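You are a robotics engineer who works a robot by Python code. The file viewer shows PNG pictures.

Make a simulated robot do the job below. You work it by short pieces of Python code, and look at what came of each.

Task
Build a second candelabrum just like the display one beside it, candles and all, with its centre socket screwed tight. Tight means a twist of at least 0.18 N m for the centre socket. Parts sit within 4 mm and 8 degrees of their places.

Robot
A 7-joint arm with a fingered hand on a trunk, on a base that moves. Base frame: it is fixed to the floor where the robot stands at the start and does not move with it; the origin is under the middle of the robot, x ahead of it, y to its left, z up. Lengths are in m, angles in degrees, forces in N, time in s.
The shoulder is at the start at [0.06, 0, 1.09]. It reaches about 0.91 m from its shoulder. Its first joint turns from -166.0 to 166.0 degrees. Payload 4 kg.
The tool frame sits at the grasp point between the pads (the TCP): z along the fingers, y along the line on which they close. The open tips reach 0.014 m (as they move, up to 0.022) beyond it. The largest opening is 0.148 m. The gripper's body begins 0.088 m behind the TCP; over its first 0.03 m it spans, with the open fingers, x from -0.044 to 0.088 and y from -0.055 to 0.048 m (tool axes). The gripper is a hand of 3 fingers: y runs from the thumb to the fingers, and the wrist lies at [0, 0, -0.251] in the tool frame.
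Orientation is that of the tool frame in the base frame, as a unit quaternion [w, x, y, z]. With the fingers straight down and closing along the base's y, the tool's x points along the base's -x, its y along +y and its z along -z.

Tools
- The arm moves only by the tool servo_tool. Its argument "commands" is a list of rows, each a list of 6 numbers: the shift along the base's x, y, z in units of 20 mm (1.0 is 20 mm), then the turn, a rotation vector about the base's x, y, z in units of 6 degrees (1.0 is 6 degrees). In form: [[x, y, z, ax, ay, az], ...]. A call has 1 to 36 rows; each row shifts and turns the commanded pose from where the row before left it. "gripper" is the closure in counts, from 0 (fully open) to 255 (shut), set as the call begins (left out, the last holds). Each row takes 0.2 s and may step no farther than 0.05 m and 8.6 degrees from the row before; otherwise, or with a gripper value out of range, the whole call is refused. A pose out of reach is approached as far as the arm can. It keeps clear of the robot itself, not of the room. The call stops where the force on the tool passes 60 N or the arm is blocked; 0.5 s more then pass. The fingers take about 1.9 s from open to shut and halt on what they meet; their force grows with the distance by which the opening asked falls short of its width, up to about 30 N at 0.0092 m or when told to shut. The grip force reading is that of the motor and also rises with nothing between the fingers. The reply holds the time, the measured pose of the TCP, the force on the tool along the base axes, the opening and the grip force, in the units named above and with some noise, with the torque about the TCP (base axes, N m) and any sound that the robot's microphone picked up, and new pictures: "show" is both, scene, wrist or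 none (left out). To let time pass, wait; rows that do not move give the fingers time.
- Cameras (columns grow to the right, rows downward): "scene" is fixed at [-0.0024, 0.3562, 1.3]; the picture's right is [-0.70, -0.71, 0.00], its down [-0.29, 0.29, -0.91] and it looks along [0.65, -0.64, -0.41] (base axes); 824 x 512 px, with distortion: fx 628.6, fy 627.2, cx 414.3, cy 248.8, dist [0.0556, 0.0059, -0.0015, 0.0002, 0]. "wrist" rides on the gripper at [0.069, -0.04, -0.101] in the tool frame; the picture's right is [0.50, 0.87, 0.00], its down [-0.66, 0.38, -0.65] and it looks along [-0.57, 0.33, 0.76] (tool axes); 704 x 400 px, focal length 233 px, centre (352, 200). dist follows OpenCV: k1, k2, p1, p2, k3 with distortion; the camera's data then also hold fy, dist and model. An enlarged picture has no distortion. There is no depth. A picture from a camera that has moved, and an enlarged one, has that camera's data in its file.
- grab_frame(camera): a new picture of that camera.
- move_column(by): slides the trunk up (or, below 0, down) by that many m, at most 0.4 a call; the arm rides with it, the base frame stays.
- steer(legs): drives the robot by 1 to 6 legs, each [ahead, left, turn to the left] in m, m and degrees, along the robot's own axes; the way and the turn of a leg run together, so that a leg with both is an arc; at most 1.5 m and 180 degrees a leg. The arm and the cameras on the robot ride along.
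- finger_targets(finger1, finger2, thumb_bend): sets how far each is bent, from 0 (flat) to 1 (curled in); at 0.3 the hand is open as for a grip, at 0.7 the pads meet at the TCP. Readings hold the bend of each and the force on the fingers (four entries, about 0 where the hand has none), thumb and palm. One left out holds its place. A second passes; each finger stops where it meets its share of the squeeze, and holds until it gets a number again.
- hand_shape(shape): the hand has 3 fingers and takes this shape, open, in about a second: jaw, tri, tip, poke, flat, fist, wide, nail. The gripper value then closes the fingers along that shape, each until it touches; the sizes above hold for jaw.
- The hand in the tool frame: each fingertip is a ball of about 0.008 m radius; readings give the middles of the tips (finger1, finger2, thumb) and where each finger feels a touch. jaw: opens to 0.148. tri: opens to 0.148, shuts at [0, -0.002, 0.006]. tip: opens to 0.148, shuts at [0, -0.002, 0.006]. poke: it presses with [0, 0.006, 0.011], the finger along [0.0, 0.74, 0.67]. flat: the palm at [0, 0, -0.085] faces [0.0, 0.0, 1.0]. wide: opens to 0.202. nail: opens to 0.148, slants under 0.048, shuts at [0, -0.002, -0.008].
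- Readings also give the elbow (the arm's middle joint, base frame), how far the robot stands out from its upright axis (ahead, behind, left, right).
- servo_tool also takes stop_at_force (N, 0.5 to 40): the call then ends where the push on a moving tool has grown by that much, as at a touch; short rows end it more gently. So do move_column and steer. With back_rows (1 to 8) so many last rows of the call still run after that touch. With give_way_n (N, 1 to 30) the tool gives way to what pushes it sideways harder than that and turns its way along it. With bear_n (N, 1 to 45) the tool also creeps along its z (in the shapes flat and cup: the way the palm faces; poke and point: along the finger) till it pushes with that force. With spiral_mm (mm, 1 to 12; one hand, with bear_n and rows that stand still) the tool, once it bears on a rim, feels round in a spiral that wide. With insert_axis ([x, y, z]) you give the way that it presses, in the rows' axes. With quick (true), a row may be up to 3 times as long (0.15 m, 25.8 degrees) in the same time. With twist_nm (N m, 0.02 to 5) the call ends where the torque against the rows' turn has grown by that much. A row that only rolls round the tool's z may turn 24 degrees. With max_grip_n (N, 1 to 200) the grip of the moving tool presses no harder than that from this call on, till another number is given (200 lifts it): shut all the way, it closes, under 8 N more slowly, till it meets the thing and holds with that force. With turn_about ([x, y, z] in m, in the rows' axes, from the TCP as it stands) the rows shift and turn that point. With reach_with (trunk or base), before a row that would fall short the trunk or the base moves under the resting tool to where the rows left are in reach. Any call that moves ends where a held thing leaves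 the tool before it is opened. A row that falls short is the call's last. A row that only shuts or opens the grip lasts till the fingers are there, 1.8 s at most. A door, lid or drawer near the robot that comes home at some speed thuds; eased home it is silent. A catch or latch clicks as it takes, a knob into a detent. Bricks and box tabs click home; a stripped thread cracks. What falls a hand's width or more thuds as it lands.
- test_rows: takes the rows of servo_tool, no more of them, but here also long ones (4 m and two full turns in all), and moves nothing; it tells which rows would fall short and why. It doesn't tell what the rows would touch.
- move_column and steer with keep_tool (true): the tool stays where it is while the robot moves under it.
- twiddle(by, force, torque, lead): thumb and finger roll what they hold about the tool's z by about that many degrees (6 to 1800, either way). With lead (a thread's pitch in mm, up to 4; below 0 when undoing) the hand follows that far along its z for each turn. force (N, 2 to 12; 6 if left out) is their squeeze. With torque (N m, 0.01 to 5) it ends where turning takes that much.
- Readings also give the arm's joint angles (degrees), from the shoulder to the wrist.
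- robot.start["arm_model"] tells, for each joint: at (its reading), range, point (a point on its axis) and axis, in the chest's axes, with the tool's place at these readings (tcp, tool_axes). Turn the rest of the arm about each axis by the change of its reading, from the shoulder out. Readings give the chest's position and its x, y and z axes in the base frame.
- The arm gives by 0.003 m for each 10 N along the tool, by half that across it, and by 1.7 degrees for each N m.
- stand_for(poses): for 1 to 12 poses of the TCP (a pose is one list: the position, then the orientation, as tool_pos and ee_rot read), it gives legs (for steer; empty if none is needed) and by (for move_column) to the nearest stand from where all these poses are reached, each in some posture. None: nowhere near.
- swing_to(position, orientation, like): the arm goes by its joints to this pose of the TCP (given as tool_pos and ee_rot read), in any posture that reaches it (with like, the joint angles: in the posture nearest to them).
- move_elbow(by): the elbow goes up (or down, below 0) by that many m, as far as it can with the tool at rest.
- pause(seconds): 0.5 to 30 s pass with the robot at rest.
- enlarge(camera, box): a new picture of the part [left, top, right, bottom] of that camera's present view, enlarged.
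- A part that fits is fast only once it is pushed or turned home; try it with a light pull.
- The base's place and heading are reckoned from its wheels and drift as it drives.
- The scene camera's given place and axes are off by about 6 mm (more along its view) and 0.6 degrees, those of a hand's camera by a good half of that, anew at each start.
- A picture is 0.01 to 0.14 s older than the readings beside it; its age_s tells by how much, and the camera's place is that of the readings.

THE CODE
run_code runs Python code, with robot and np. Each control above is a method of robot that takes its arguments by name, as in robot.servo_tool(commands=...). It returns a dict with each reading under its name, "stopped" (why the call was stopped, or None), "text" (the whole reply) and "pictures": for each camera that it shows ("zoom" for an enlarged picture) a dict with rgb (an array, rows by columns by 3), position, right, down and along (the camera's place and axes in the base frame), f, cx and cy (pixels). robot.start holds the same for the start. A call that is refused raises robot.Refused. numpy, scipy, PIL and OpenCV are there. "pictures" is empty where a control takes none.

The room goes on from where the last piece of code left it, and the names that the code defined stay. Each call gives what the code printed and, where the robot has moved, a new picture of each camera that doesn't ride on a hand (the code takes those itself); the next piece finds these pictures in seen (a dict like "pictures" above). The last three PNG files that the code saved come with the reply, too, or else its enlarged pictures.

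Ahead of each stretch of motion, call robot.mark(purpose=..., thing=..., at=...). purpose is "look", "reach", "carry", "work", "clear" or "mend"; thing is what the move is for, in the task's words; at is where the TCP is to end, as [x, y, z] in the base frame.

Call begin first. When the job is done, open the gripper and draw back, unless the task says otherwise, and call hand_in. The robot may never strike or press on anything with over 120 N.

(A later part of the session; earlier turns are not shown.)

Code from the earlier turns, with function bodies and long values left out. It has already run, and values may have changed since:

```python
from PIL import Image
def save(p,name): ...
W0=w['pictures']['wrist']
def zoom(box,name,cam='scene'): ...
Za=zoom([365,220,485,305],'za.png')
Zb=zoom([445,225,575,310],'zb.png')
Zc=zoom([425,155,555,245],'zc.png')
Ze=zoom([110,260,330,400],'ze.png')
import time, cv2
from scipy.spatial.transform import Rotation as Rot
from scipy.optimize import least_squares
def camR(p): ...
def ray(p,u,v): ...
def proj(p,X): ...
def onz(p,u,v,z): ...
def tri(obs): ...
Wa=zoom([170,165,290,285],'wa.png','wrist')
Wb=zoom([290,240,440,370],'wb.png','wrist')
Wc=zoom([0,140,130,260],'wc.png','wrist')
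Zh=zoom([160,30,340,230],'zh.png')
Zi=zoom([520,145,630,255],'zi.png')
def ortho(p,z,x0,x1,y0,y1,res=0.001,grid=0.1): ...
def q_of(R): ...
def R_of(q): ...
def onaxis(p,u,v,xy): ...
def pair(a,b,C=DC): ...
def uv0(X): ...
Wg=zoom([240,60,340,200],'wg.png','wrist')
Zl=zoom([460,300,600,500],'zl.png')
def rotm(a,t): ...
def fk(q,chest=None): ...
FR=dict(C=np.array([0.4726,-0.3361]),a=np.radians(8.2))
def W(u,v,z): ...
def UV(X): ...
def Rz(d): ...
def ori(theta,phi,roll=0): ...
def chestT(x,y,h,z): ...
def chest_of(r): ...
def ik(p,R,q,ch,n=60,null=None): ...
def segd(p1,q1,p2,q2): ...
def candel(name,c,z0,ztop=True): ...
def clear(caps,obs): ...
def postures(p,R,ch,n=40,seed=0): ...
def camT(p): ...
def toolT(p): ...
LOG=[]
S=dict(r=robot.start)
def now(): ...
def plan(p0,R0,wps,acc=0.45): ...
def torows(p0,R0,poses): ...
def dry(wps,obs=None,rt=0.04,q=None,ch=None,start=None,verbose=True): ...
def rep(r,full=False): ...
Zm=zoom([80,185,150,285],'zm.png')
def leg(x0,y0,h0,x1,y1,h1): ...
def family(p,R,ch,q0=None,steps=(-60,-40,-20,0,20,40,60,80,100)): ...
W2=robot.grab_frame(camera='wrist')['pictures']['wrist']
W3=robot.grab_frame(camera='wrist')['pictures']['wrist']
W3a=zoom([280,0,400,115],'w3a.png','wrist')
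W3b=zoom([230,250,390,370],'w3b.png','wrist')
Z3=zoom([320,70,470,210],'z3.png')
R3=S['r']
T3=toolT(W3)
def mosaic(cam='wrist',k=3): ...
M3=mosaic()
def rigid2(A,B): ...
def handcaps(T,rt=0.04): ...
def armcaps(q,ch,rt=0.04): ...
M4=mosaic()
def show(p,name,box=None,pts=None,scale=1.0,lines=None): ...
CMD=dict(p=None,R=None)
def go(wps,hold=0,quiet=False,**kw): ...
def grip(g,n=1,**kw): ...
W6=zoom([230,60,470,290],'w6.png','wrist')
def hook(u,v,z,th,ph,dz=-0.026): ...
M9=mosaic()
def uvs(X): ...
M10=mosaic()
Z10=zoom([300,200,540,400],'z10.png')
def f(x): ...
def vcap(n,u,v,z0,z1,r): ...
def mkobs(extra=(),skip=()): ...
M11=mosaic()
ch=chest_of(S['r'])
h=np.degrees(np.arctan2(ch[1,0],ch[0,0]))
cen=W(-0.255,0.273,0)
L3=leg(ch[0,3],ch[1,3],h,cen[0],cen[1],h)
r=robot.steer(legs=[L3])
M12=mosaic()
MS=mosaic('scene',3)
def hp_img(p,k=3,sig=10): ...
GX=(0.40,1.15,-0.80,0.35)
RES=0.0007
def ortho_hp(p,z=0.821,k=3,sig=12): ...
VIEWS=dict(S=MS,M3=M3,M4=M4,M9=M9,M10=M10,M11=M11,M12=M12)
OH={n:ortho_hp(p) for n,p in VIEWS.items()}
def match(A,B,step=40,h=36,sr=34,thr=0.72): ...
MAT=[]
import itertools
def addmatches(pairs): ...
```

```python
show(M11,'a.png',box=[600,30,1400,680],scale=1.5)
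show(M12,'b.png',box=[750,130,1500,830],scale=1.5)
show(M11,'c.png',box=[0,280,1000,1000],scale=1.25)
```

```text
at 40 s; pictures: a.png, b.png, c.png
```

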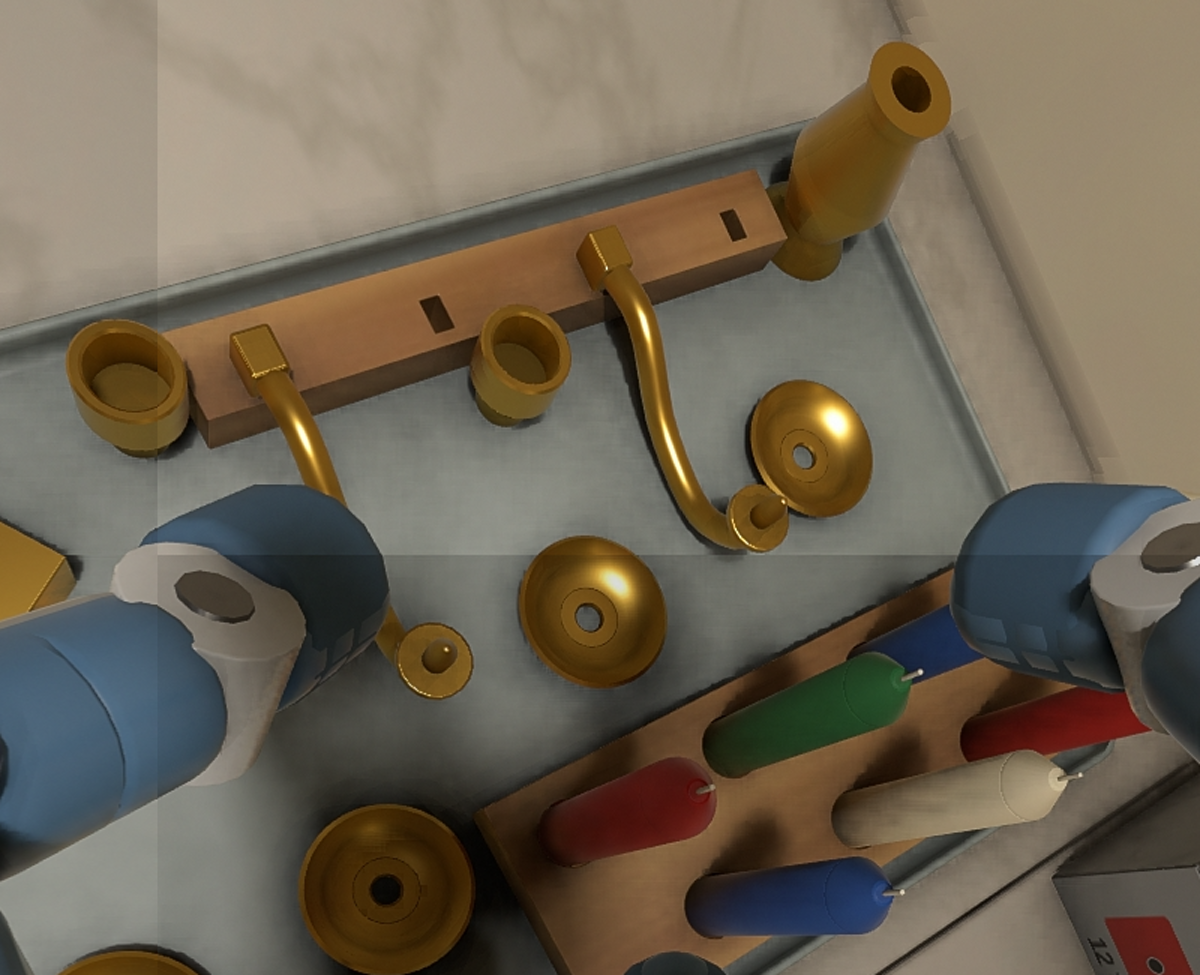

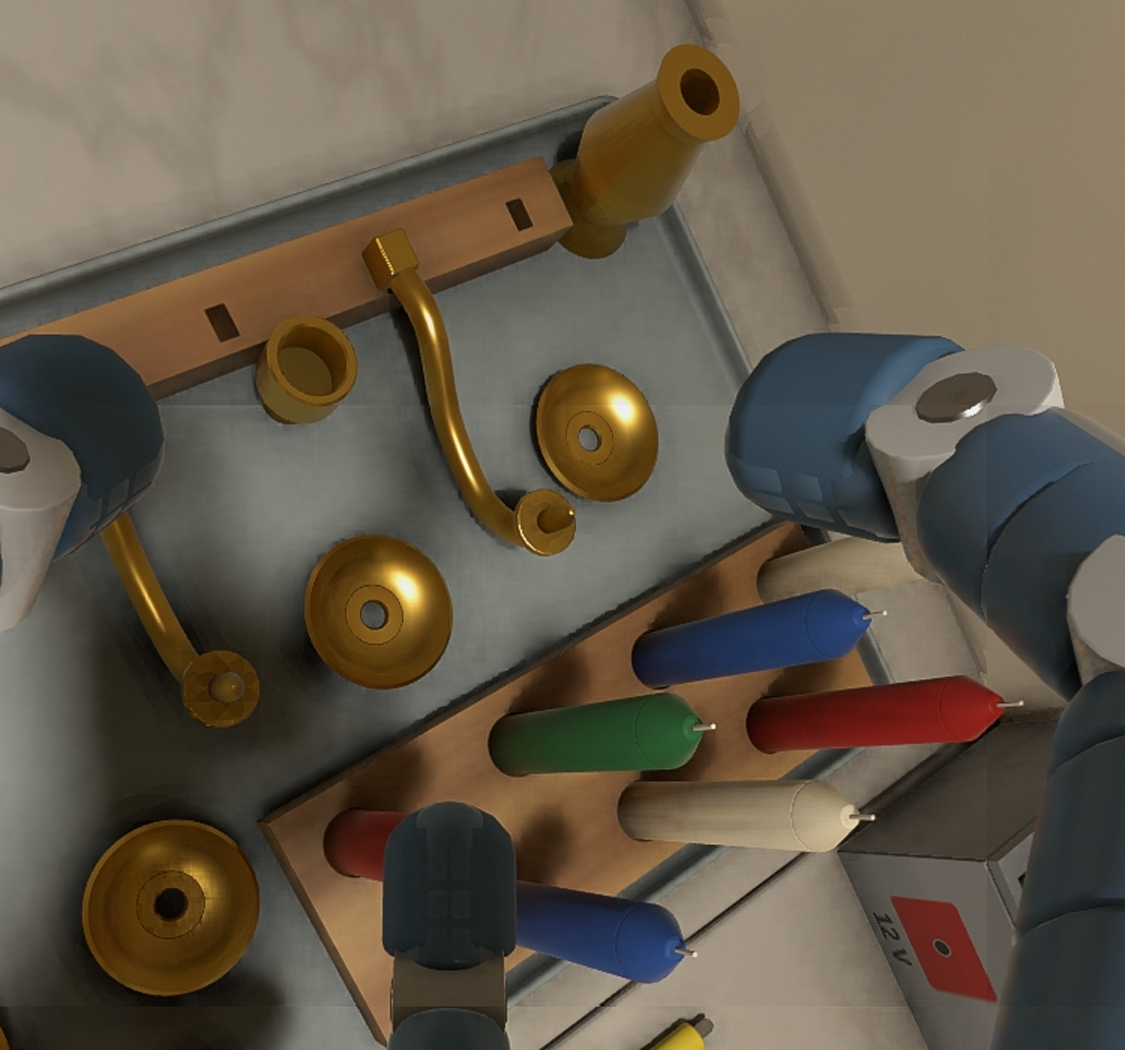

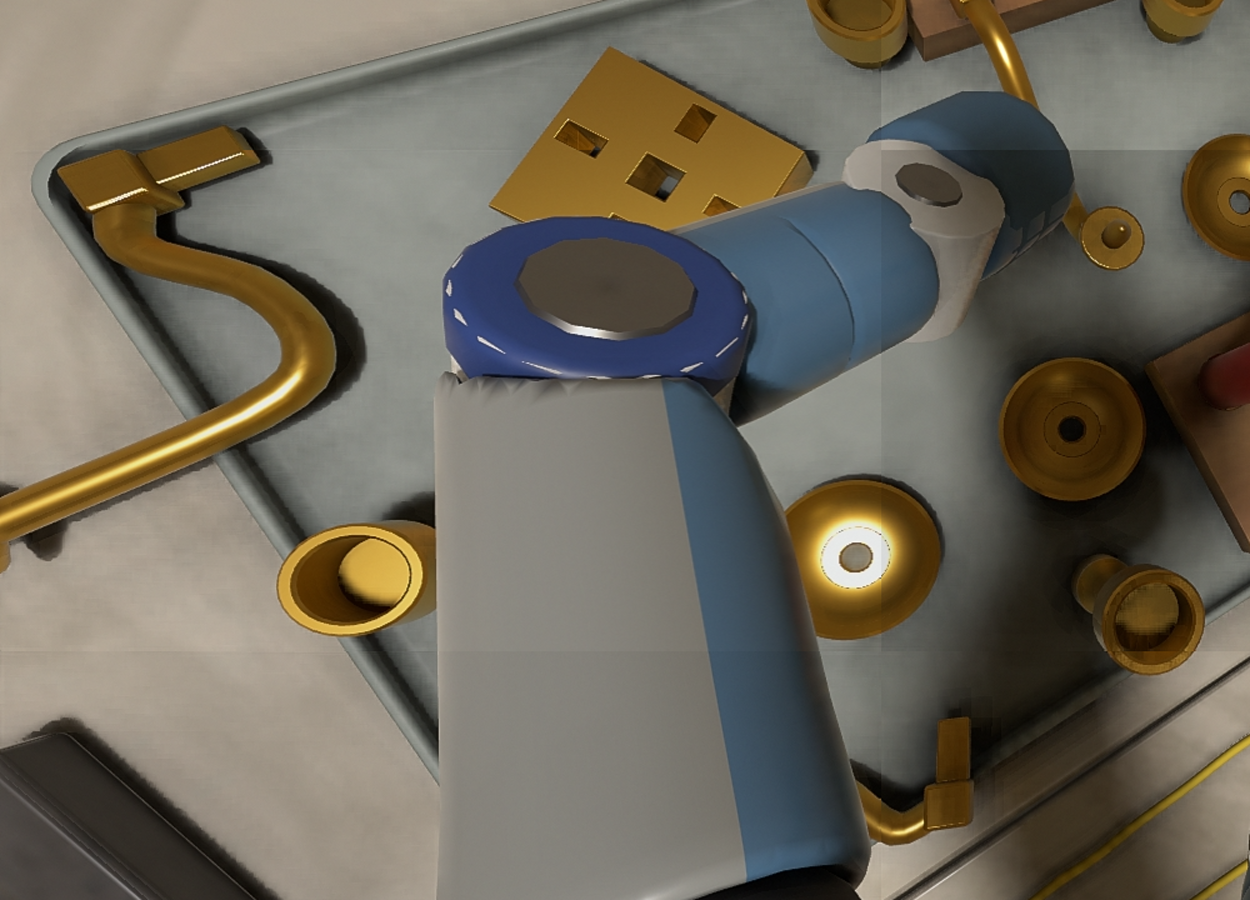

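```python
A_=lambda x,y:(M11,600+x/1.5,30+y/1.5); B_=lambda x,y:(M12,750+x/1.5,130+y/1.5); C_=lambda x,y:(M11,x/1.25,280+y/1.25)
LM=dict(vase=[A_(910,89),B_(699,92),(Zc,550,54)],slot4=[A_(734,225),B_(519,214),(Zc,484,215),(Wc,155,294)],slot2=[A_(437,314),B_(222,323),(Zc,319,300)],
 sC=[A_(526,349),B_(311,361),(Zc,401,263),(Wc,310,325)],sD=[A_(127,371),(Zc,168,332)],blk2=[A_(611,250),B_(397,252),(Zc,410,220)],blk1=[A_(259,351),(Zc,231,310)],
 pan3=[A_(588,617),B_(375,615),(Zc,576,402)],pan2=[A_(386,889),B_(171,904),(Zb,450,145)],pan1=[C_(855,557),(Zb,323,243)],pan4=[A_(804,456),B_(589,438)],
 red1=[A_(714,789),(Zc,706,126),(Wc,197,327)],green=[A_(921,672),B_(714,727),(Zc,796,79),(Wc,25,294)],blue2=[A_(903,891),B_(696,954),(Zi,404,150),(Wc,66,248)],
 cream2=[A_(1081,775),B_(873,818),(Zi,472,111)],blue1=[B_(886,613),(Zi,403,74)],red2=[B_(1022,704),(Zi,535,75)],spike2=[A_(784,502),B_(572,513),(Zc,657,210)],spike1=[A_(446,650),B_(232,687),(Zc,489,302)],
 sA=[C_(350,579),(Za,479,230),(Wa,356,273)],cs=[C_(1152,620),(Zc,716,312)],hubx=[C_(610,47),(Za,384,57)],huby=[C_(802,151),(Za,571,58)],hubY=[C_(489,206),(Za,378,129)],
 stud0=[(Zm,401,36),(M4,1190,192),(W6,436,90)],tipA=[(W3b,188,52),(Za,143,360),(Wa,479,313)],ball=[(Za,714,302),(Wa,348,202)],sB=[(Za,587,188),(Wa,295,254)],tipB=[(Zb,541,435),(Wa,405,91)])
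STAND={}
for p in (W0,Wa,Wb,Wc): STAND[id(p)]=0
for p in (M3,W3a,W3b,M4,W6,M9,M10,M11,W2,W3): STAND[id(p)]=2
def is_scene(p): return abs(p['position'][2]-1.3)<1e-6 and abs(p['position'][1]-0.3562)<1e-6
def se3(v):
    T=np.eye(4);T[:3,:3]=Rot.from_rotvec(v[3:]).as_matrix();T[:3,3]=v[:3];return T
def planar(v,c):
    T=np.eye(4);T[:3,:3]=Rz(np.degrees(v[2]));T[:2,3]=np.array(c)-T[:2,:2]@np.array(c)+v[:2];return T
def corr(p,x=None):
    if p.get('corrected'): return p
    x=CAL if x is None else x
    if is_scene(p): T=camT(p)@se3(x[6:12])
    else:
        T=camT(p)@se3(x[0:6]); s=STAND.get(id(p),3)
        if s==0: T=planar(x[12:15],[0.1,-0.05])@T
        if s==2: T=planar(x[15:18],[0.16,-0.1])@T
    q=dict(p); q.update(position=T[:3,3],right=T[:3,0],down=T[:3,1],along=T[:3,2],corrected=True); return q
def rays(p,uv):
    uv=np.array(uv,float); d=np.c_[(uv[:,0]-p['cx'])/p['f'],(uv[:,1]-p['cy'])/p['f'],np.ones(len(uv))]@camR(p); return np.array(p['position']),d/np.linalg.norm(d,axis=1)[:,None]
def resid(x,detail=False):
    out=[]; grp={}
    for n,a,m,b in MAT: grp.setdefault((n,m),[]).append((a,b))
    for (n,m),l in grp.items():
        P=[];
        for nm,k in ((n,0),(m,1)):
            o,d=rays(corr(VIEWS[nm],x),[e[k] for e in l]); P.append(o+d*((x[18]-o[2])/d[:,2])[:,None])
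        e=(P[0]-P[1])[:,:2]; out.append(e.ravel()/0.0008)
        if detail: print(n,m,len(l),'med',np.median(e,0)*1000,'mad',np.median(abs(e),0)*1000)
    for n,o in LM.items():
        oc=[(corr(p,x),u,v) for p,u,v in o]; X,res=tri(oc)
        for p,u,v in oc:
            dist=np.linalg.norm(X-p['position']); out.append((proj(p,X)[0]-[u,v])/p['f']*dist/0.0003)
        if detail: print(n,X,res)
    pri=np.r_[[0.002]*3,[np.radians(0.25)]*3,0.004,0.004,0.008,[np.radians(0.4)]*3,0.01,0.01,0.02,0.001,0.001,0.003]
    out.append(x[:18]/pri)
    return np.concatenate(out)
def calibrate(detail=True):
    global CAL
    r=least_squares(resid,CAL,loss='soft_l1',f_scale=1.5,x_scale=0.002); CAL=r.x
    sd=np.sqrt(np.diag(np.linalg.inv(r.jac.T@r.jac)))
    if detail: resid(CAL,True)
    for n,s in (('wrist',0),('scene',6)): print(n,'t mm',CAL[s:s+3]*1000,'+-',(sd[s:s+3]*1000).round(2),'r deg',np.degrees(CAL[s+3:s+6]),'+-',np.degrees(sd[s+3:s+6]).round(2))
    print('drift0',CAL[12:14]*1000,np.degrees(CAL[14]),'drift2',CAL[15:17]*1000,np.degrees(CAL[17]),'table',CAL[18],sd[18])
CAL=np.r_[np.zeros(18),0.821]; calibrate()
```

```text
S M3 64 med [0.0327 0.0167] mad [0.1952 0.1339]
S M4 9 med [-0.1531 -0.4056] mad [0.2876 0.4056]
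S M9 35 med [ 0.2927 -0.2315] mad [0.3606 0.7254]
S M10 94 med [-0.1318  0.0156] mad [0.2621 0.1809]
S M11 17 med [0.0252 0.1763] mad [0.4367 0.3823]
S M12 36 med [-0.1774 -0.012 ] mad [0.2944 0.2217]
M3 M4 10 med [-0.6463 -1.1176] mad [0.6463 1.1176]
M3 M9 28 med [-0.0292  0.0962] mad [0.296  0.5777]
M3 M10 63 med [-0.1686 -0.0361] mad [0.2198 0.1769]
M3 M11 9 med [-0.2988  0.5477] mad [0.3775 0.5477]
M3 M12 17 med [-0.4963  0.1684] mad [0.5353 0.2012]
M9 M10 30 med [-0.1999  0.3715] mad [0.2439 0.7479]
M10 M11 12 med [0.2868 0.3667] mad [0.4093 0.3667]
M10 M12 23 med [-0.1525  0.0826] mad [0.3182 0.1522]
M11 M12 29 med [-0.0031 -0.407 ] mad [0.285  0.4245]
vase [ 0.8113 -0.7433  0.8994] [0.0005, 0.0003, 0.0004]
slot4 [ 0.8047 -0.6997  0.8456] [0.0003, 0.0003, 0.0005, 0.0005]
slot2 [ 0.7876 -0.5825  0.8446] [0.0001, 0.0002, 0.0002]
sC [ 0.7652 -0.6004  0.8605] [0.0002, 0.0001, 0.0002, 0.0002]
sD [ 0.7756 -0.4883  0.8601] [0.0002, 0.0002]
blk2 [ 0.7934 -0.6408  0.8598] [0.0006, 0.0003, 0.0005]
blk1 [ 0.7773 -0.5232  0.8585] [0.0006, 0.0006]
pan3 [ 0.6869 -0.6043  0.8281] [0.0005, 0.0005, 0.0001]
pan2 [ 0.6215 -0.5093  0.8278] [0.0005, 0.0004, 0.0001]
pan1 [ 0.6048 -0.4273  0.8276] [0.0002, 0.0002]
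pan4 [ 0.7254 -0.7108  0.8267] [0.0002, 0.0002]
red1 [ 0.6193 -0.5677  0.953 ] [0.0003, 0.0003, 0.0001]
green [ 0.6291 -0.6328  0.9528] [0.0003, 0.0004, 0.0003, 0.0003]
blue2 [ 0.5801 -0.6074  0.9525] [0.0004, 0.0005, 0.0006, 0.0005]
cream2 [ 0.5898 -0.6713  0.9531] [0.0003, 0.0003, 0.0001]
blue1 [ 0.6388 -0.6974  0.9531] [0.0002, 0.0002]
red2 [ 0.5993 -0.7361  0.9533] [0.0001, 0.0001]
spike2 [ 0.6953 -0.6562  0.8849] [0.0001, 0.0003, 0.0002]
spike1 [ 0.6776 -0.5381  0.885 ] [0.0002, 0.0001, 0.0003]
sA [ 0.6463 -0.3231  0.8605] [0.0002, 0.0002, 0.0002]
cs [ 0.5648 -0.4996  0.9222] [0.0001, 0.0001]
hubx [ 0.7777 -0.4177  0.8459] [0.0, 0.0]
huby [ 0.735  -0.4575  0.8472] [0.0004, 0.0004]
hubY [ 0.7376 -0.3753  0.8465] [0.0001, 0.0001]
stud0 [0.9365 0.0574 0.9916] [0.0002, 0.0005, 0.0006]
tipA [ 0.6811 -0.2305  0.8407] [0.0014, 0.0004, 0.0015]
ball [ 0.5784 -0.3431  0.8558] [0.0002, 0.0002]
sB [ 0.6429 -0.3635  0.8619] [0.0, 0.0]
tipB [ 0.463  -0.3334  0.8563] [0.0003, 0.0003]
wrist t mm [1.8896 1.2628 1.6262] +- [0.33 0.14 0.42] r deg [-0.444   0.1225  0.1503] +- [0.02 0.01 0.02]
scene t mm [-7.0937  1.7235  2.5814] +- [0.86 0.67 0.38] r deg [-0.0319  0.1005 -0.3742] +- [0.02 0.04 0.02]
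drift0 [-1.0499  2.8094] 0.01580071262081643 drift2 [1.0893 0.5362] -0.08863317916053291 table 0.8204048870519273 0.0004908995302954905
at 40 s; pictures: none, as the robot has not moved
```

```python
PT3={n:tri([(corr(p),u,v) for p,u,v in o])[0] for n,o in LM.items()}
# counter frame from the candle rack
d=PT3['red1']-PT3['blue1']; d2=PT3['slot2']-PT3['slot4']; print(np.degrees(np.arctan2(-d[0],d[1])),np.degrees(np.arctan2(-d2[0],d2[1])))
FR['a']=np.radians(8.45); FR['C']=tri([(corr(Zl),391,38),(corr(Wc)|dict(f=Wg['f'],cx=Wg['cx'],cy=Wg['cy']),246,360)])[0][:2]; print(FR)
for n,X in PT3.items(): print(n,UV(X))
def prof(p,xy,pts):
    "silhouette points -> (radius, z)"
    out=[]
    for u,v in pts:
        X,r_=onaxis(corr(p),u,v,xy); out.append((round(abs(r_),4),round(X[2],4)))
    return out
VX=PT3['vase'][:2]
Zv=zoom([495,150,535,205],'zv.png')
print(prof(Zc,VX,[(509,54),(591,57),(516,77),(583,78),(490,152),(597,157),(572,211),(586,238),(530,53),(570,54)]))
```

```text
8.541325299799148 8.340186980981825
{'C': array([ 0.4733, -0.3281]), 'a': np.float64(0.14748032179352083)}
vase [ 0.2733 -0.4604  0.8994]
slot4 [ 0.2733 -0.4163  0.8456]
slot2 [ 0.2735 -0.2978  0.8446]
sC [ 0.2488 -0.3123  0.8605]
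sD [ 0.2755 -0.203   0.8601]
blk2 [ 0.2708 -0.3564  0.8598]
blk1 [ 0.2721 -0.2377  0.8585]
pan3 [ 0.1708 -0.3046  0.8281]
pan2 [ 0.12   -0.201   0.8278]
pan1 [ 0.1155 -0.1175  0.8276]
pan4 [ 0.1932 -0.4156  0.8267]
red1 [ 0.1092 -0.2585  0.953 ]
green [ 0.1093 -0.3243  0.9528]
blue2 [ 0.0646 -0.292   0.9525]
cream2 [ 0.0649 -0.3567  0.9531]
blue1 [ 0.1094 -0.3897  0.9531]
red2 [ 0.0647 -0.4221  0.9533]
spike2 [ 0.1714 -0.3572  0.8849]
spike1 [ 0.1713 -0.2378  0.885 ]
sA [ 0.1719 -0.0205  0.8605]
cs [ 0.0654 -0.1831  0.9222]
hubx [ 0.288  -0.1334  0.8459]
huby [ 0.2399 -0.1665  0.8472]
hubY [ 0.2545 -0.0855  0.8465]
stud0 [0.5149 0.3132 0.9916]
tipA [0.2199 0.0659 0.8407]
ball [ 0.1018 -0.0304  0.8558]
sB [ 0.1626 -0.0599  0.8619]
tipB [-0.0109 -0.0037  0.8563]
[(0.0154, np.float64(0.8987)), (0.0163, np.float64(0.8992)), (0.0121, np.float64(0.8895)), (0.0138, np.float64(0.8906)), (0.0202, np.float64(0.8583)), (0.0217, np.float64(0.8588)), (0.0136, np.float64(0.8358)), (0.0199, np.float64(0.8249)), (0.0073, np.float64(0.8995)), (0.0081, np.float64(0.8999))]
at 40 s; pictures: zv.png
```

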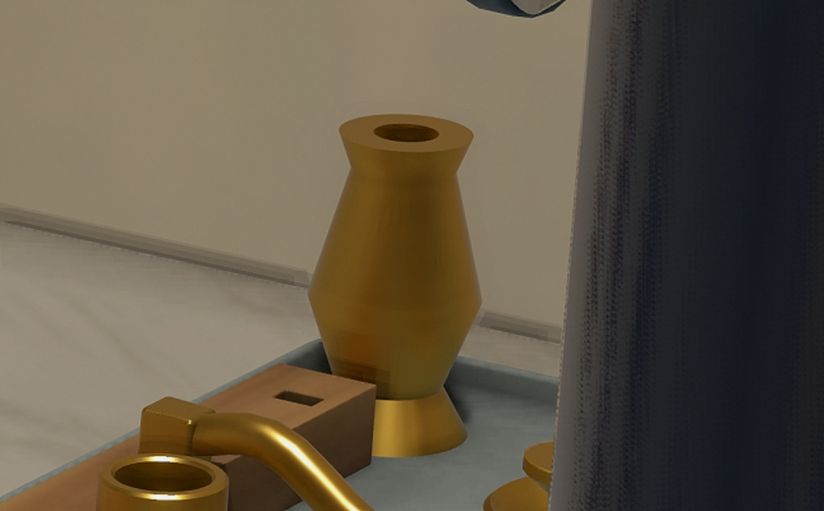

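```python
Zr=zoom([385,205,465,335],'zr.png')
CANDLES={n:UV(PT3[n])[:2] for n in ('red1','green','blue1','blue2','cream2','red2')}; CANDLES['cream1']=np.array([0.1095,-0.4551])
DISP=UV(onaxis(corr(Zh),216,88,onz(corr(Ze),394,335,0.871)[:2])[0])[:2]; print(DISP)
c=np.array([onz(corr(Z10),*p,0.8404) for p in [(262,316),(471,377),(568,270)]]); BU=UV((c[0]+c[2])/2)[:2]; print(BU,[UV(x) for x in c])
def mkobs(extra=(),skip=()):
    o=candel('D',DISP,0.87)+[vcap(n,*c,0.83,0.945,0.011) for n,c in CANDLES.items()]+[vcap('rod',*BU,0.85,0.99,0.007),vcap('cs',0.0654,-0.183,0.83,0.91,0.015),
       ('arm2',W(0.271,-0.356,0.852),W(0.171,-0.357,0.875),0.011),('arm1',W(0.271,-0.238,0.852),W(0.171,-0.238,0.875),0.011),('rack',W(0.273,-0.23,0.833),W(0.273,-0.425,0.833),0.013)]+list(extra)
    return [x for x in o if x[0] not in skip]
OBS=mkobs()
RV=ori(55,-56); GV=np.r_[VX,0.8665]-RV@np.array([0,-0.004,0.006])-RV[:,2]*[0.002,0.002,0]
preV=GV-RV[:,2]*0.06
q=dry([(preV,RV,0.2)],rt=0.044); q=dry([(GV,RV,0.1)],rt=0.044,q=q,start=(preV,RV))
RV2=ori(55,45)
q=dry([(GV+[0,0,0.06],RV,0.1,0.02),(W(0.2,-0.25,1.03),ori(55,-35),0.22,0.06),(W(*BU,1.06),RV2,0.22)],rt=0.03,q=q,start=(GV,RV))
q=dry([(W(*BU,0.895),RV2,0.1)],rt=0.03,q=q,start=(W(*BU,1.06),RV2))
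```

```text
[0.2137 0.38  ]
[0.101  0.1119] [array([0.1539, 0.1855, 0.8404]), array([0.0284, 0.1651, 0.8404]), array([0.0481, 0.0382, 0.8404])]
rows 8 ikerr 0.0000 clear (np.float64(0.0039), 'f2p', 'arm2') 
 q_end [ 55.  74.  56.  70.  58. -29. -13.] elbow [-0.137 -0.091  1.165] limit margin [ 86.  44.  74.  34.  91.  80. 159.]
 test: every row is in reach
rows 4 ikerr 0.0000 clear (np.float64(0.0071), 'f2p', 'arm2') 
 q_end [ 45.  83.  54.  47.  74. -24. -33.] elbow [-0.084 -0.083  1.108] limit margin [111.  35.  92.  45.  90.  87. 139.]
rows 22 ikerr 0.0000 clear (np.float64(0.0242), 'f2p', 'arm2') 
 q_end [ 99.  19.  76. 133.  44.  59. -35.] elbow [-0.247  0.119  1.407] limit margin [ 65.  36.  71.  14.  85.  56. 134.]
rows 9 ikerr 0.0000 clear (np.float64(0.0019), 'f2', 'rod') 
 q_end [ 77.  50.  52. 136.  33.  30. -47.] elbow [-0.249 -0.037  1.292] limit margin [ 68.  68.  73.  10. 121.  60. 125.]
at 40 s; pictures: scene, zr.png
```

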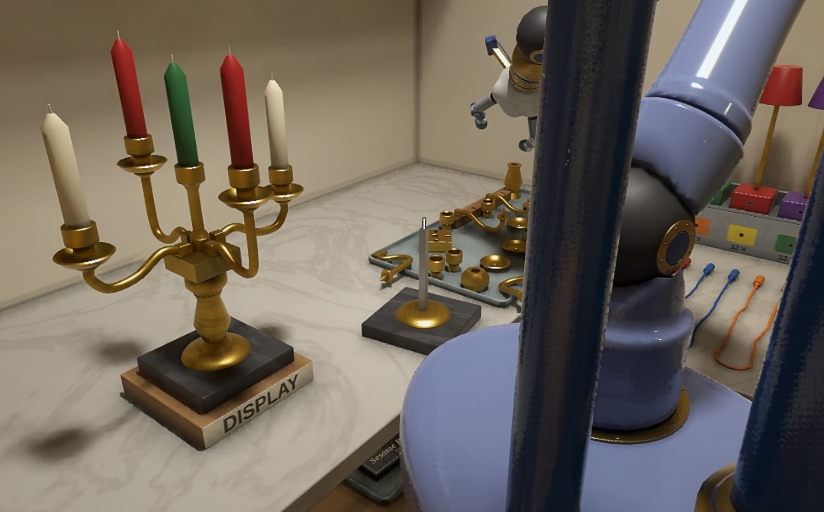

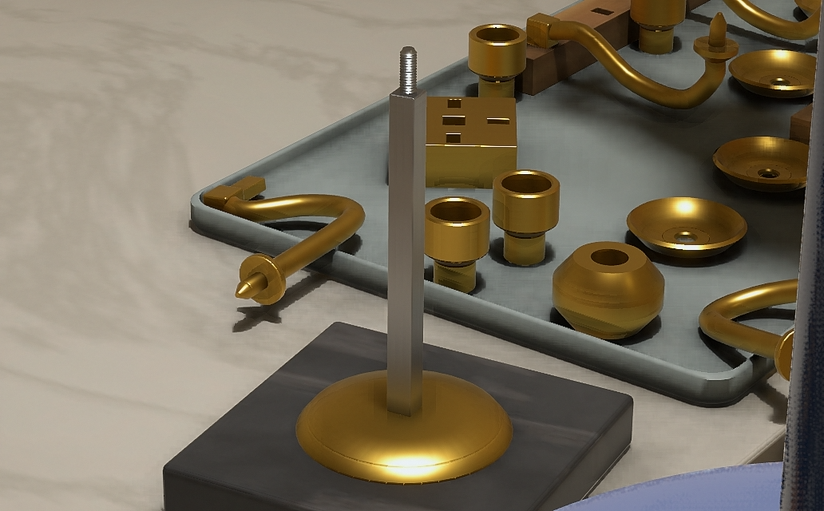

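```python
RV=ori(52,-56); hz=RV[:,2]*[1,1,0]; hz/=np.linalg.norm(hz)
GV=np.r_[VX,0.867]-RV@np.array([0,-0.004,0.006])-hz*0.002
preV=GV+[0,0,0.062]-hz*0.008
q=dry([(preV+[0,0,0.03]-hz*0.03,RV,0.22,0.03),(preV,RV,0.2),(GV,RV,0.1)],rt=0.046)
robot.mark(purpose='reach',thing='vase-shaped stem piece',at=[float(x) for x in GV])
r=go([(preV+[0,0,0.03]-hz*0.03,RV,0.22,0.03),(preV,RV,0.2)],hold=1)
def circ(c,r,ax=(0,0,1),n=48):
    ax=np.array(ax,float); ax/=np.linalg.norm(ax); a=np.cross(ax,[1,0,0]) if abs(ax[0])<0.9 else np.cross(ax,[0,1,0]); a/=np.linalg.norm(a); b=np.cross(ax,a)
    t=np.linspace(0,2*np.pi,n+1); return np.array(c)+r*(np.cos(t)[:,None]*a+np.sin(t)[:,None]*b)
M13=mosaic()
VPROF=[(0.019,0),(0.013,0.012),(0.021,0.035),(0.013,0.067),(0.016,0.076),(0.0077,0.076)]
show(corr(M13),'a.png',box=[650,150,1450,850],scale=1.4,lines=[circ(np.r_[VX,0.8235+z],r_) for r_,z in VPROF])
```

```text
rows 12 ikerr 0.0000 clear (np.float64(0.0187), 'f2p', 'arm2') 
 q_end [ 44.  85.  58.  43.  83. -27. -45.] elbow [-0.078 -0.081  1.103] limit margin [ 86.  33.  74.  34.  80.  81. 127.]
 test: every row is in reach
t 41.7 stop None | uv [ 0.2623 -0.4505  0.9301] F [-0.4, 0.2, -0.6] T [-0.07, 0.05, -0.02] gap 0.0757 grip 0.0 ff [0.0, 0.0, 0.0, 0.0, 0.0, 0.0] 
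  q [47.0, 78.1, 60.2, 47.8, 86.7, -32.0, -47.6] elbow [-0.092 -0.083  1.144] chest z 1.0884 tips [[0.0393, 0.0231, 0.0058], [-0.0407, 0.0225, 0.0057], [-0.0006, -0.0466, 0.0062]]
  extra {"joints allow a turn about the tool's z of": [220.0, -120.0]}
  err mm [ 0.5  0.  -2.6] deg [0.37 0.26 0.08]
at 42 s; pictures: scene, a.png
```

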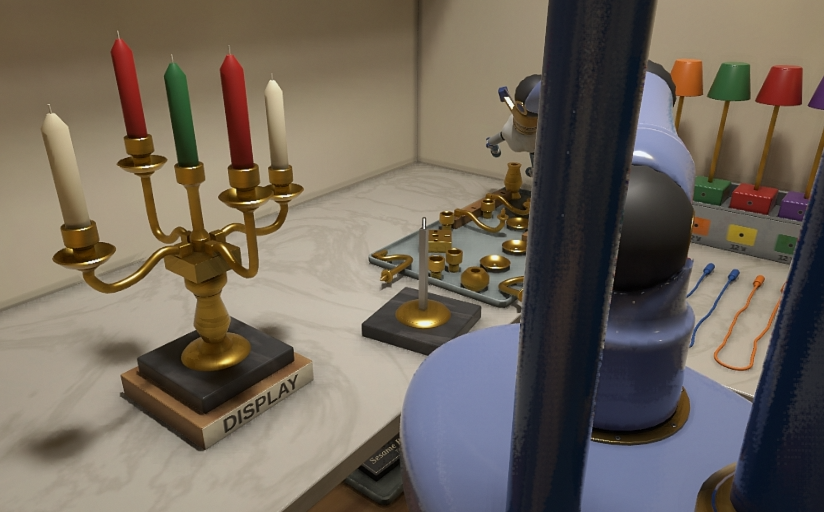

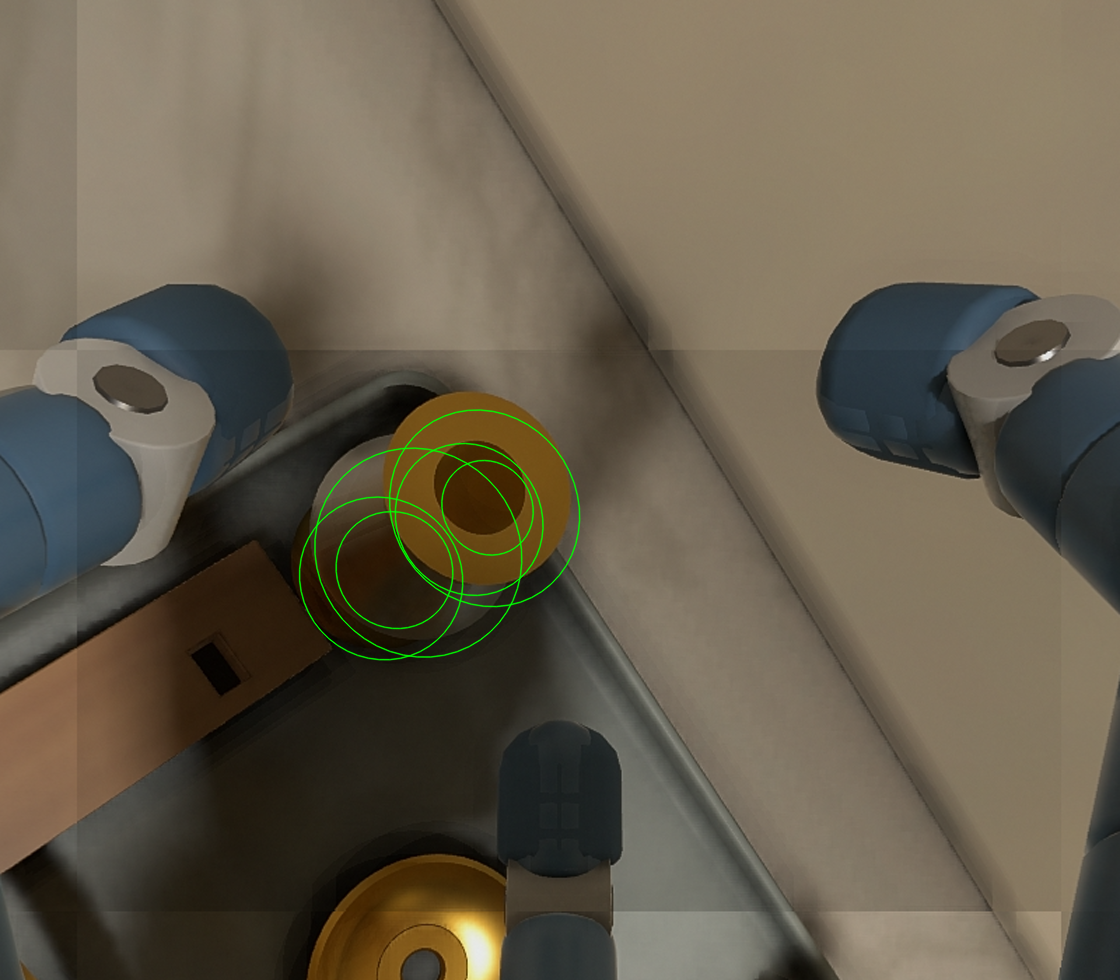

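```python
z=robot.enlarge(camera='wrist',box=[240,100,420,260])['pictures']['zoom']; print({k:v for k,v in z.items() if k!='rgb'}); print(M13['position'],M13['along'])
show(corr(z),'a.png',scale=1.5,lines=[circ(np.r_[VX,0.8235+h],r_) for r_,h in VPROF],pts=[PT3['slot4'],PT3['pan4']])
print(r['tool_pos'],now()[0],fk(r['joint angles'],chest_of(r))[0][:3,3])
D=np.array([np.array(l[0]['tool_pos'])-l[1] for l in LOG]); print((D*1000).round(1).T, D.mean(0),D.std(0))
```

```text
{'position': array([ 0.8038, -0.6815,  1.047 ]), 'right': array([-0.4275, -0.8149,  0.3914]), 'down': array([-0.9006,  0.4217, -0.1058]), 'along': array([-0.0789, -0.3976, -0.9141]), 'f': 582.8, 'cx': 407.0, 'cy': 250.0, 'age_s': 0.018}
[ 0.8038 -0.6815  1.047 ] [-0.0789 -0.3976 -0.9141]
[0.7974, -0.7366, 0.9309] [ 0.7989 -0.7351  0.9301] [ 0.7989 -0.736   0.9296]
[[ 0.2 -0.2 -0.6  0.3 -0.4 -0.9  0.4 -1.8 -0.6 -0.8 -1.4 -1.1 -2.3 -0.2  0.3 -0.6  1.7  1.2  1.  -1.5]
 [-0.   0.1 -1.   1.5  0.2 -0.3 -2.1  0.2  0.  -0.7  0.8  0.2  0.7 -1.  -3.   2.1 -0.8 -1.4 -1.4 -1.5]
 [-1.8 -0.4 -0.5  0.4  1.5  1.6  0.1  0.2  0.5  0.4  0.2 -0.   0.3  0.8 -0.6  0.7 -1.9  0.  -1.   0.8]] [-0.0004 -0.0004  0.0001] [0.001  0.0012 0.0009]
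at 42 s; pictures: a.png
```

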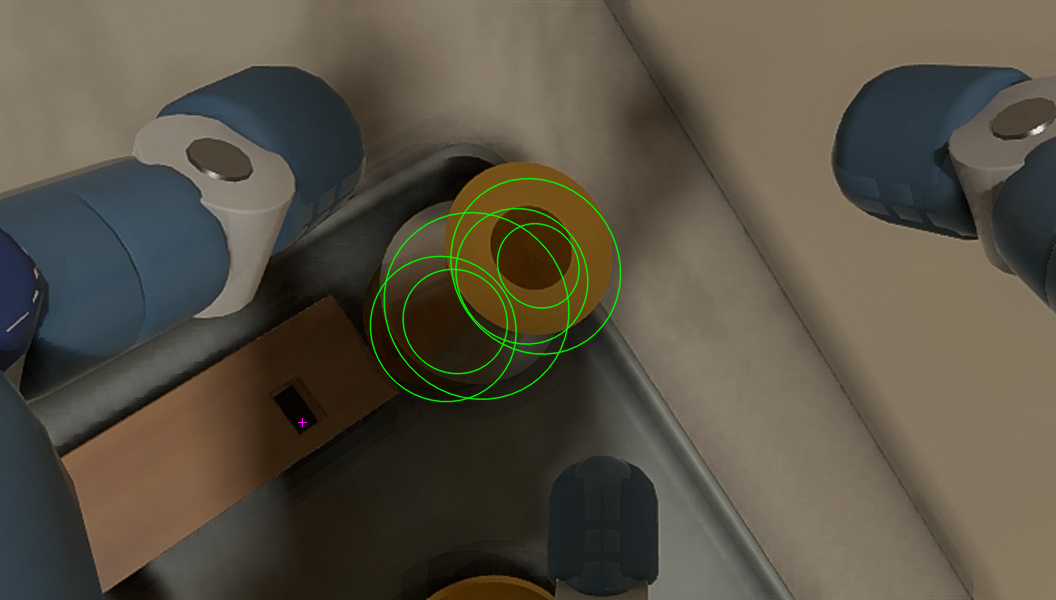

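```python
zc=corr(z); VX2=onz(zc,531/1.5,247/1.5,0.8994); print(VX2,VX2[:2]-VX, onz(zc,297/1.5,405/1.5,0.8456)-PT3['slot4'])
Z13=zoom([470,70,560,200],'z13.png'); T13=toolT(z)
tp=np.array(r['fingertips'])@T13[:3,:3].T+T13[:3,3]
show(corr(Z13),'b.png',pts=list(tp)+[corr(z)['position']],scale=1.3)
T3c=planar(CAL[15:18],[0.16,-0.1])@T3
show(corr(Z3),'c.png',pts=list(np.array(R3['fingertips'])@T3c[:3,:3].T+T3c[:3,3])+[corr(W3)['position']],scale=1.3)
print(r['chest position'],r['chest axes'],r['robot x, y, heading'],LOG[-2][0]['chest axes'])
```

```text
[ 0.8149 -0.7435  0.8994] [ 0.0036 -0.0002] [ 0.0039 -0.0005 -0.    ]
[0.179, -0.1069, 1.0884] [[0.9381, -0.3464, -0.0002], [0.3464, 0.9381, 0.0001], [0.0001, -0.0001, 1.0]] [0.1815, -0.1044, -20.5] [[0.9381, -0.3463, 0.0], [0.3463, 0.9381, -0.0001], [0.0001, 0.0001, 1.0]]
at 42 s; pictures: z13.png, b.png, c.png
```

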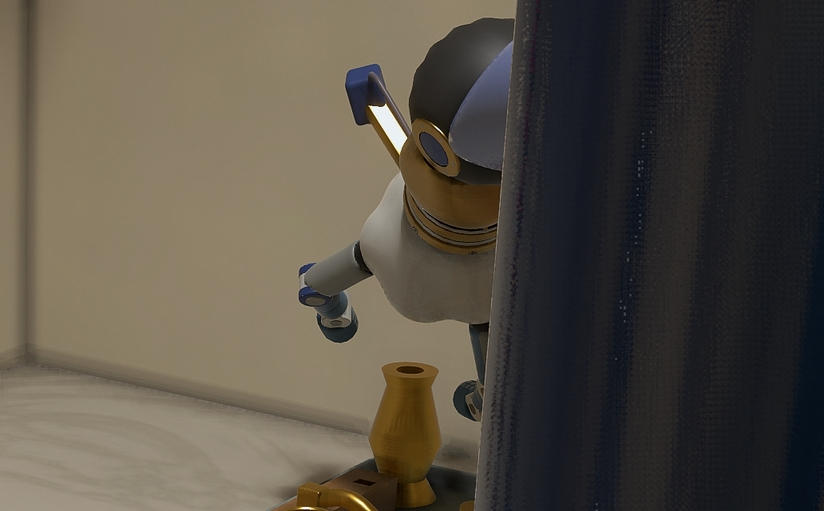

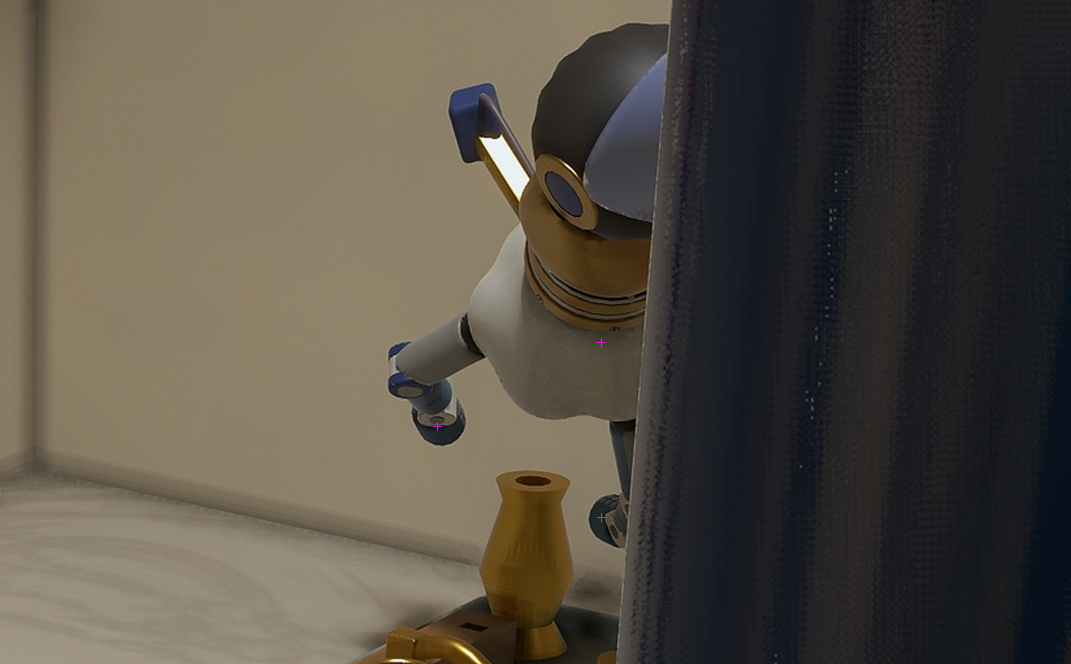

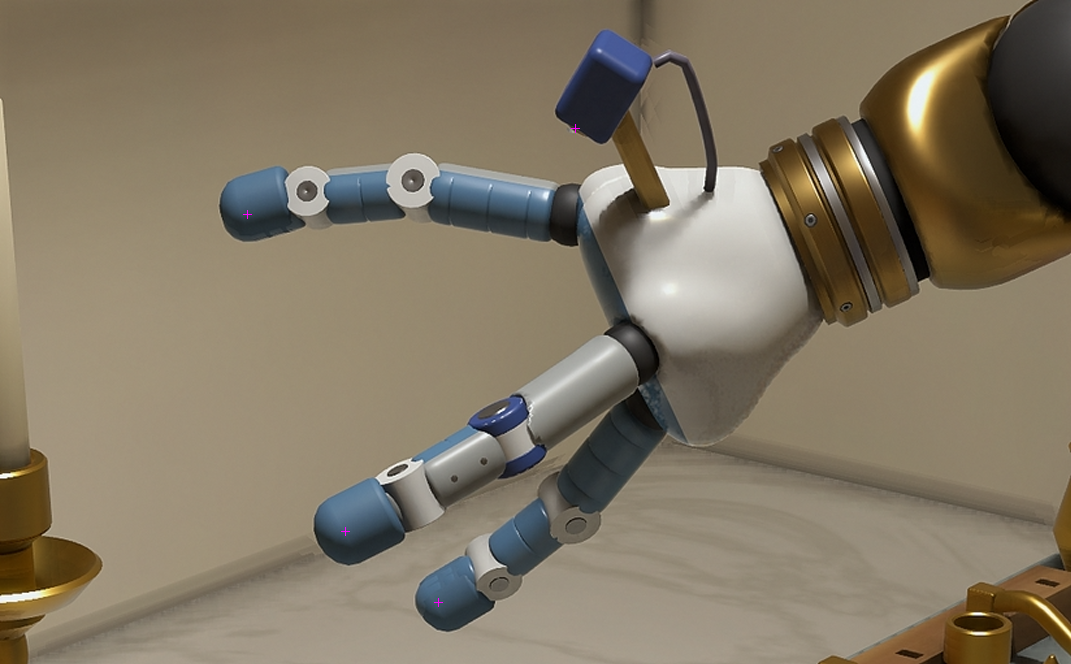

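```python
def ballring(p,c,rad):
    d=np.array(c)-p['position']; L=np.linalg.norm(d); return circ(np.array(c)-d*(rad/L)**2,rad*np.sqrt(1-(rad/L)**2),d)
def tipsW(p,r,stand2=False):
    T=toolT(p)
    if STAND.get(id(p),3)==2: T=planar(CAL[15:18],[0.16,-0.1])@T
    return np.array(r['fingertips'])@T[:3,:3].T+T[:3,3]
for nm,M,rr,bx,sc in (('a',M13,r,[600,280,1550,900],1.3),('b',M3,R3,[380,180,1720,900],0.95)):
    pc=corr(M); show(pc,nm+'.png',box=bx,scale=sc,lines=[ballring(pc,c,0.008) for c in tipsW(M,rr)])
```

```text
at 42 s; pictures: a.png, b.png
```

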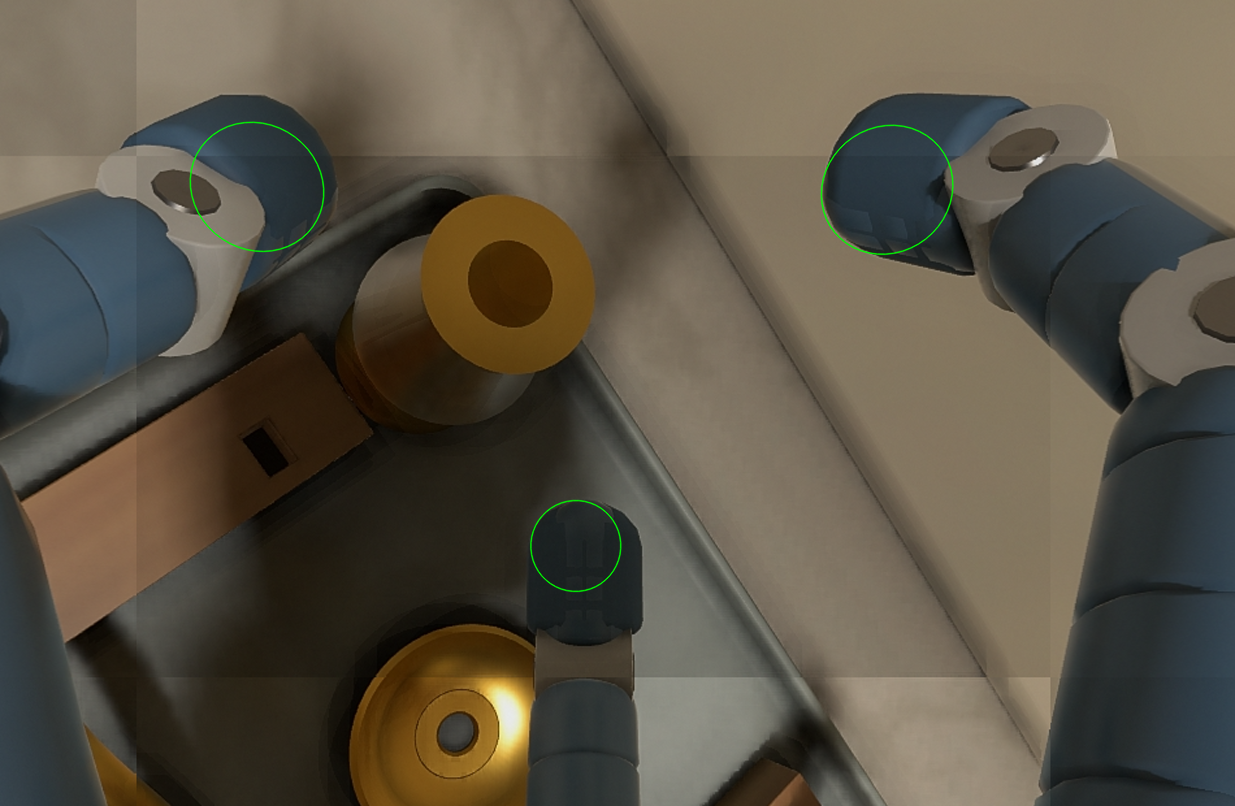

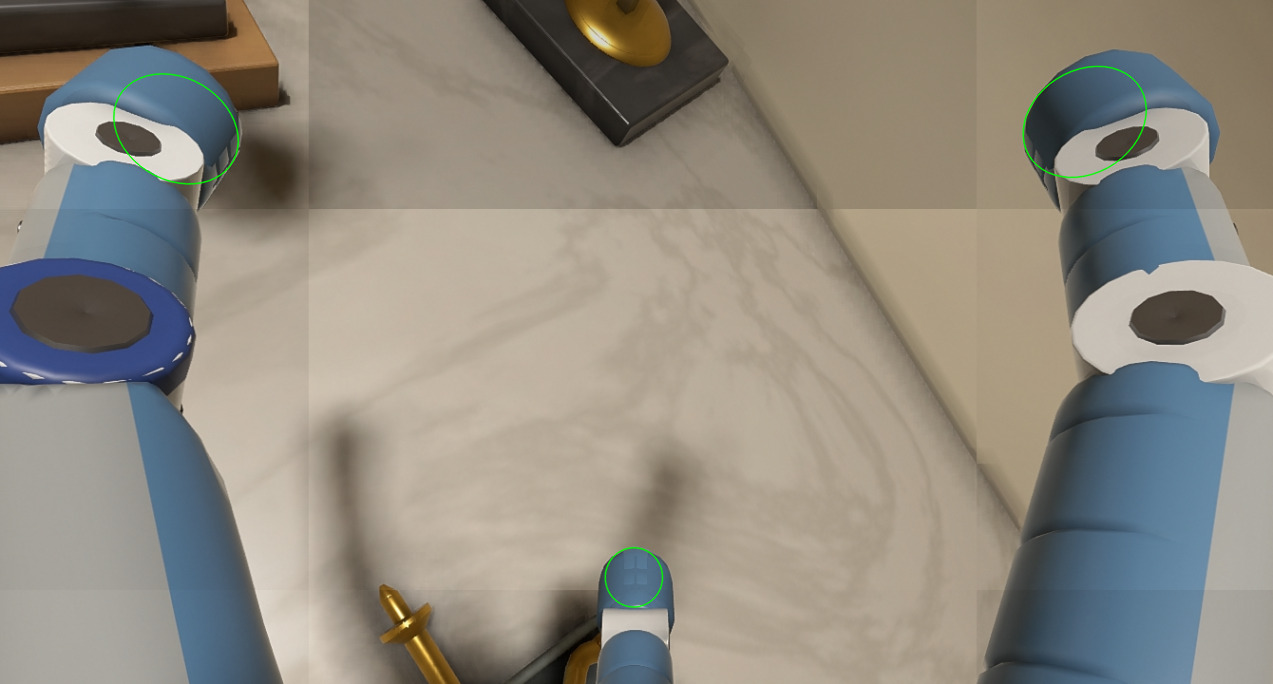

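```python
GV=np.r_[VX2[:2],0.8685]-RV@np.array([0,-0.004,0.006])-hz*0.002
r=go([(GV+[0,0,0.035]-hz*0.001,RV,0.1,0.015),(GV,RV,0.08)],hold=1)
z=corr(zoom([230,90,470,300],'a.png','wrist')); show(z,'a.png',scale=1.3,lines=[circ(np.r_[VX2[:2],0.8235+h],r_) for r_,h in VPROF])
r=grip(255,max_grip_n=13)
z=corr(zoom([230,90,470,300],'b.png','wrist')); show(z,'b.png',scale=1.3,lines=[circ(np.r_[VX2[:2],0.8235+h],r_) for r_,h in VPROF])
Zv2=zoom([495,150,535,205],'c.png')
```

```text
t 43.2 stop None | uv [ 0.2713 -0.459   0.8725] F [0.5, 0.5, 0.1] T [0.02, -0.01, -0.05] gap 0.0757 grip 0.1 ff [0.1, 0.0, 0.1, 0.1, 0.1, 0.0] 
  q [42.9, 85.6, 59.0, 38.8, 86.3, -28.1, -50.2] elbow [-0.071 -0.079  1.098] chest z 1.0884 tips [[0.0393, 0.0231, 0.0058], [-0.0407, 0.0225, 0.0057], [-0.0006, -0.0466, 0.0062]]
  extra {"joints allow a turn about the tool's z of": [220.0, -120.0]}
  err mm [ 1.6 -1.   0.3] deg [0.28 0.13 0.06]
t 45.5 stop None | uv [ 0.2702 -0.4588  0.8726] F [-0.3, -0.1, -0.1] T [0.08, 0.0, -0.02] gap 0.0372 grip 13.1 ff [9.5, 10.5, 0.0, 0.0, 12.7, 0.0] 
  q [42.9, 85.6, 59.1, 38.8, 86.5, -28.2, -50.4] elbow [-0.071 -0.079  1.098] chest z 1.0884 tips [[0.019, 0.0118, 0.0052], [-0.0234, 0.0139, 0.0043], [-0.0002, -0.026, 0.0061]]
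  extra {'mean force': [0.11, 0.05, 0.23], 'touch': [[0.0152, 0.0078, 0.0026], [-0.02, 0.01, 0.0054], [-0.0009, -0.0205, 0.0073]], "joints allow a turn about the tool's z of": [220.0, -120.0]}
at 45 s; pictures: scene, a.png, b.png, c.png
```

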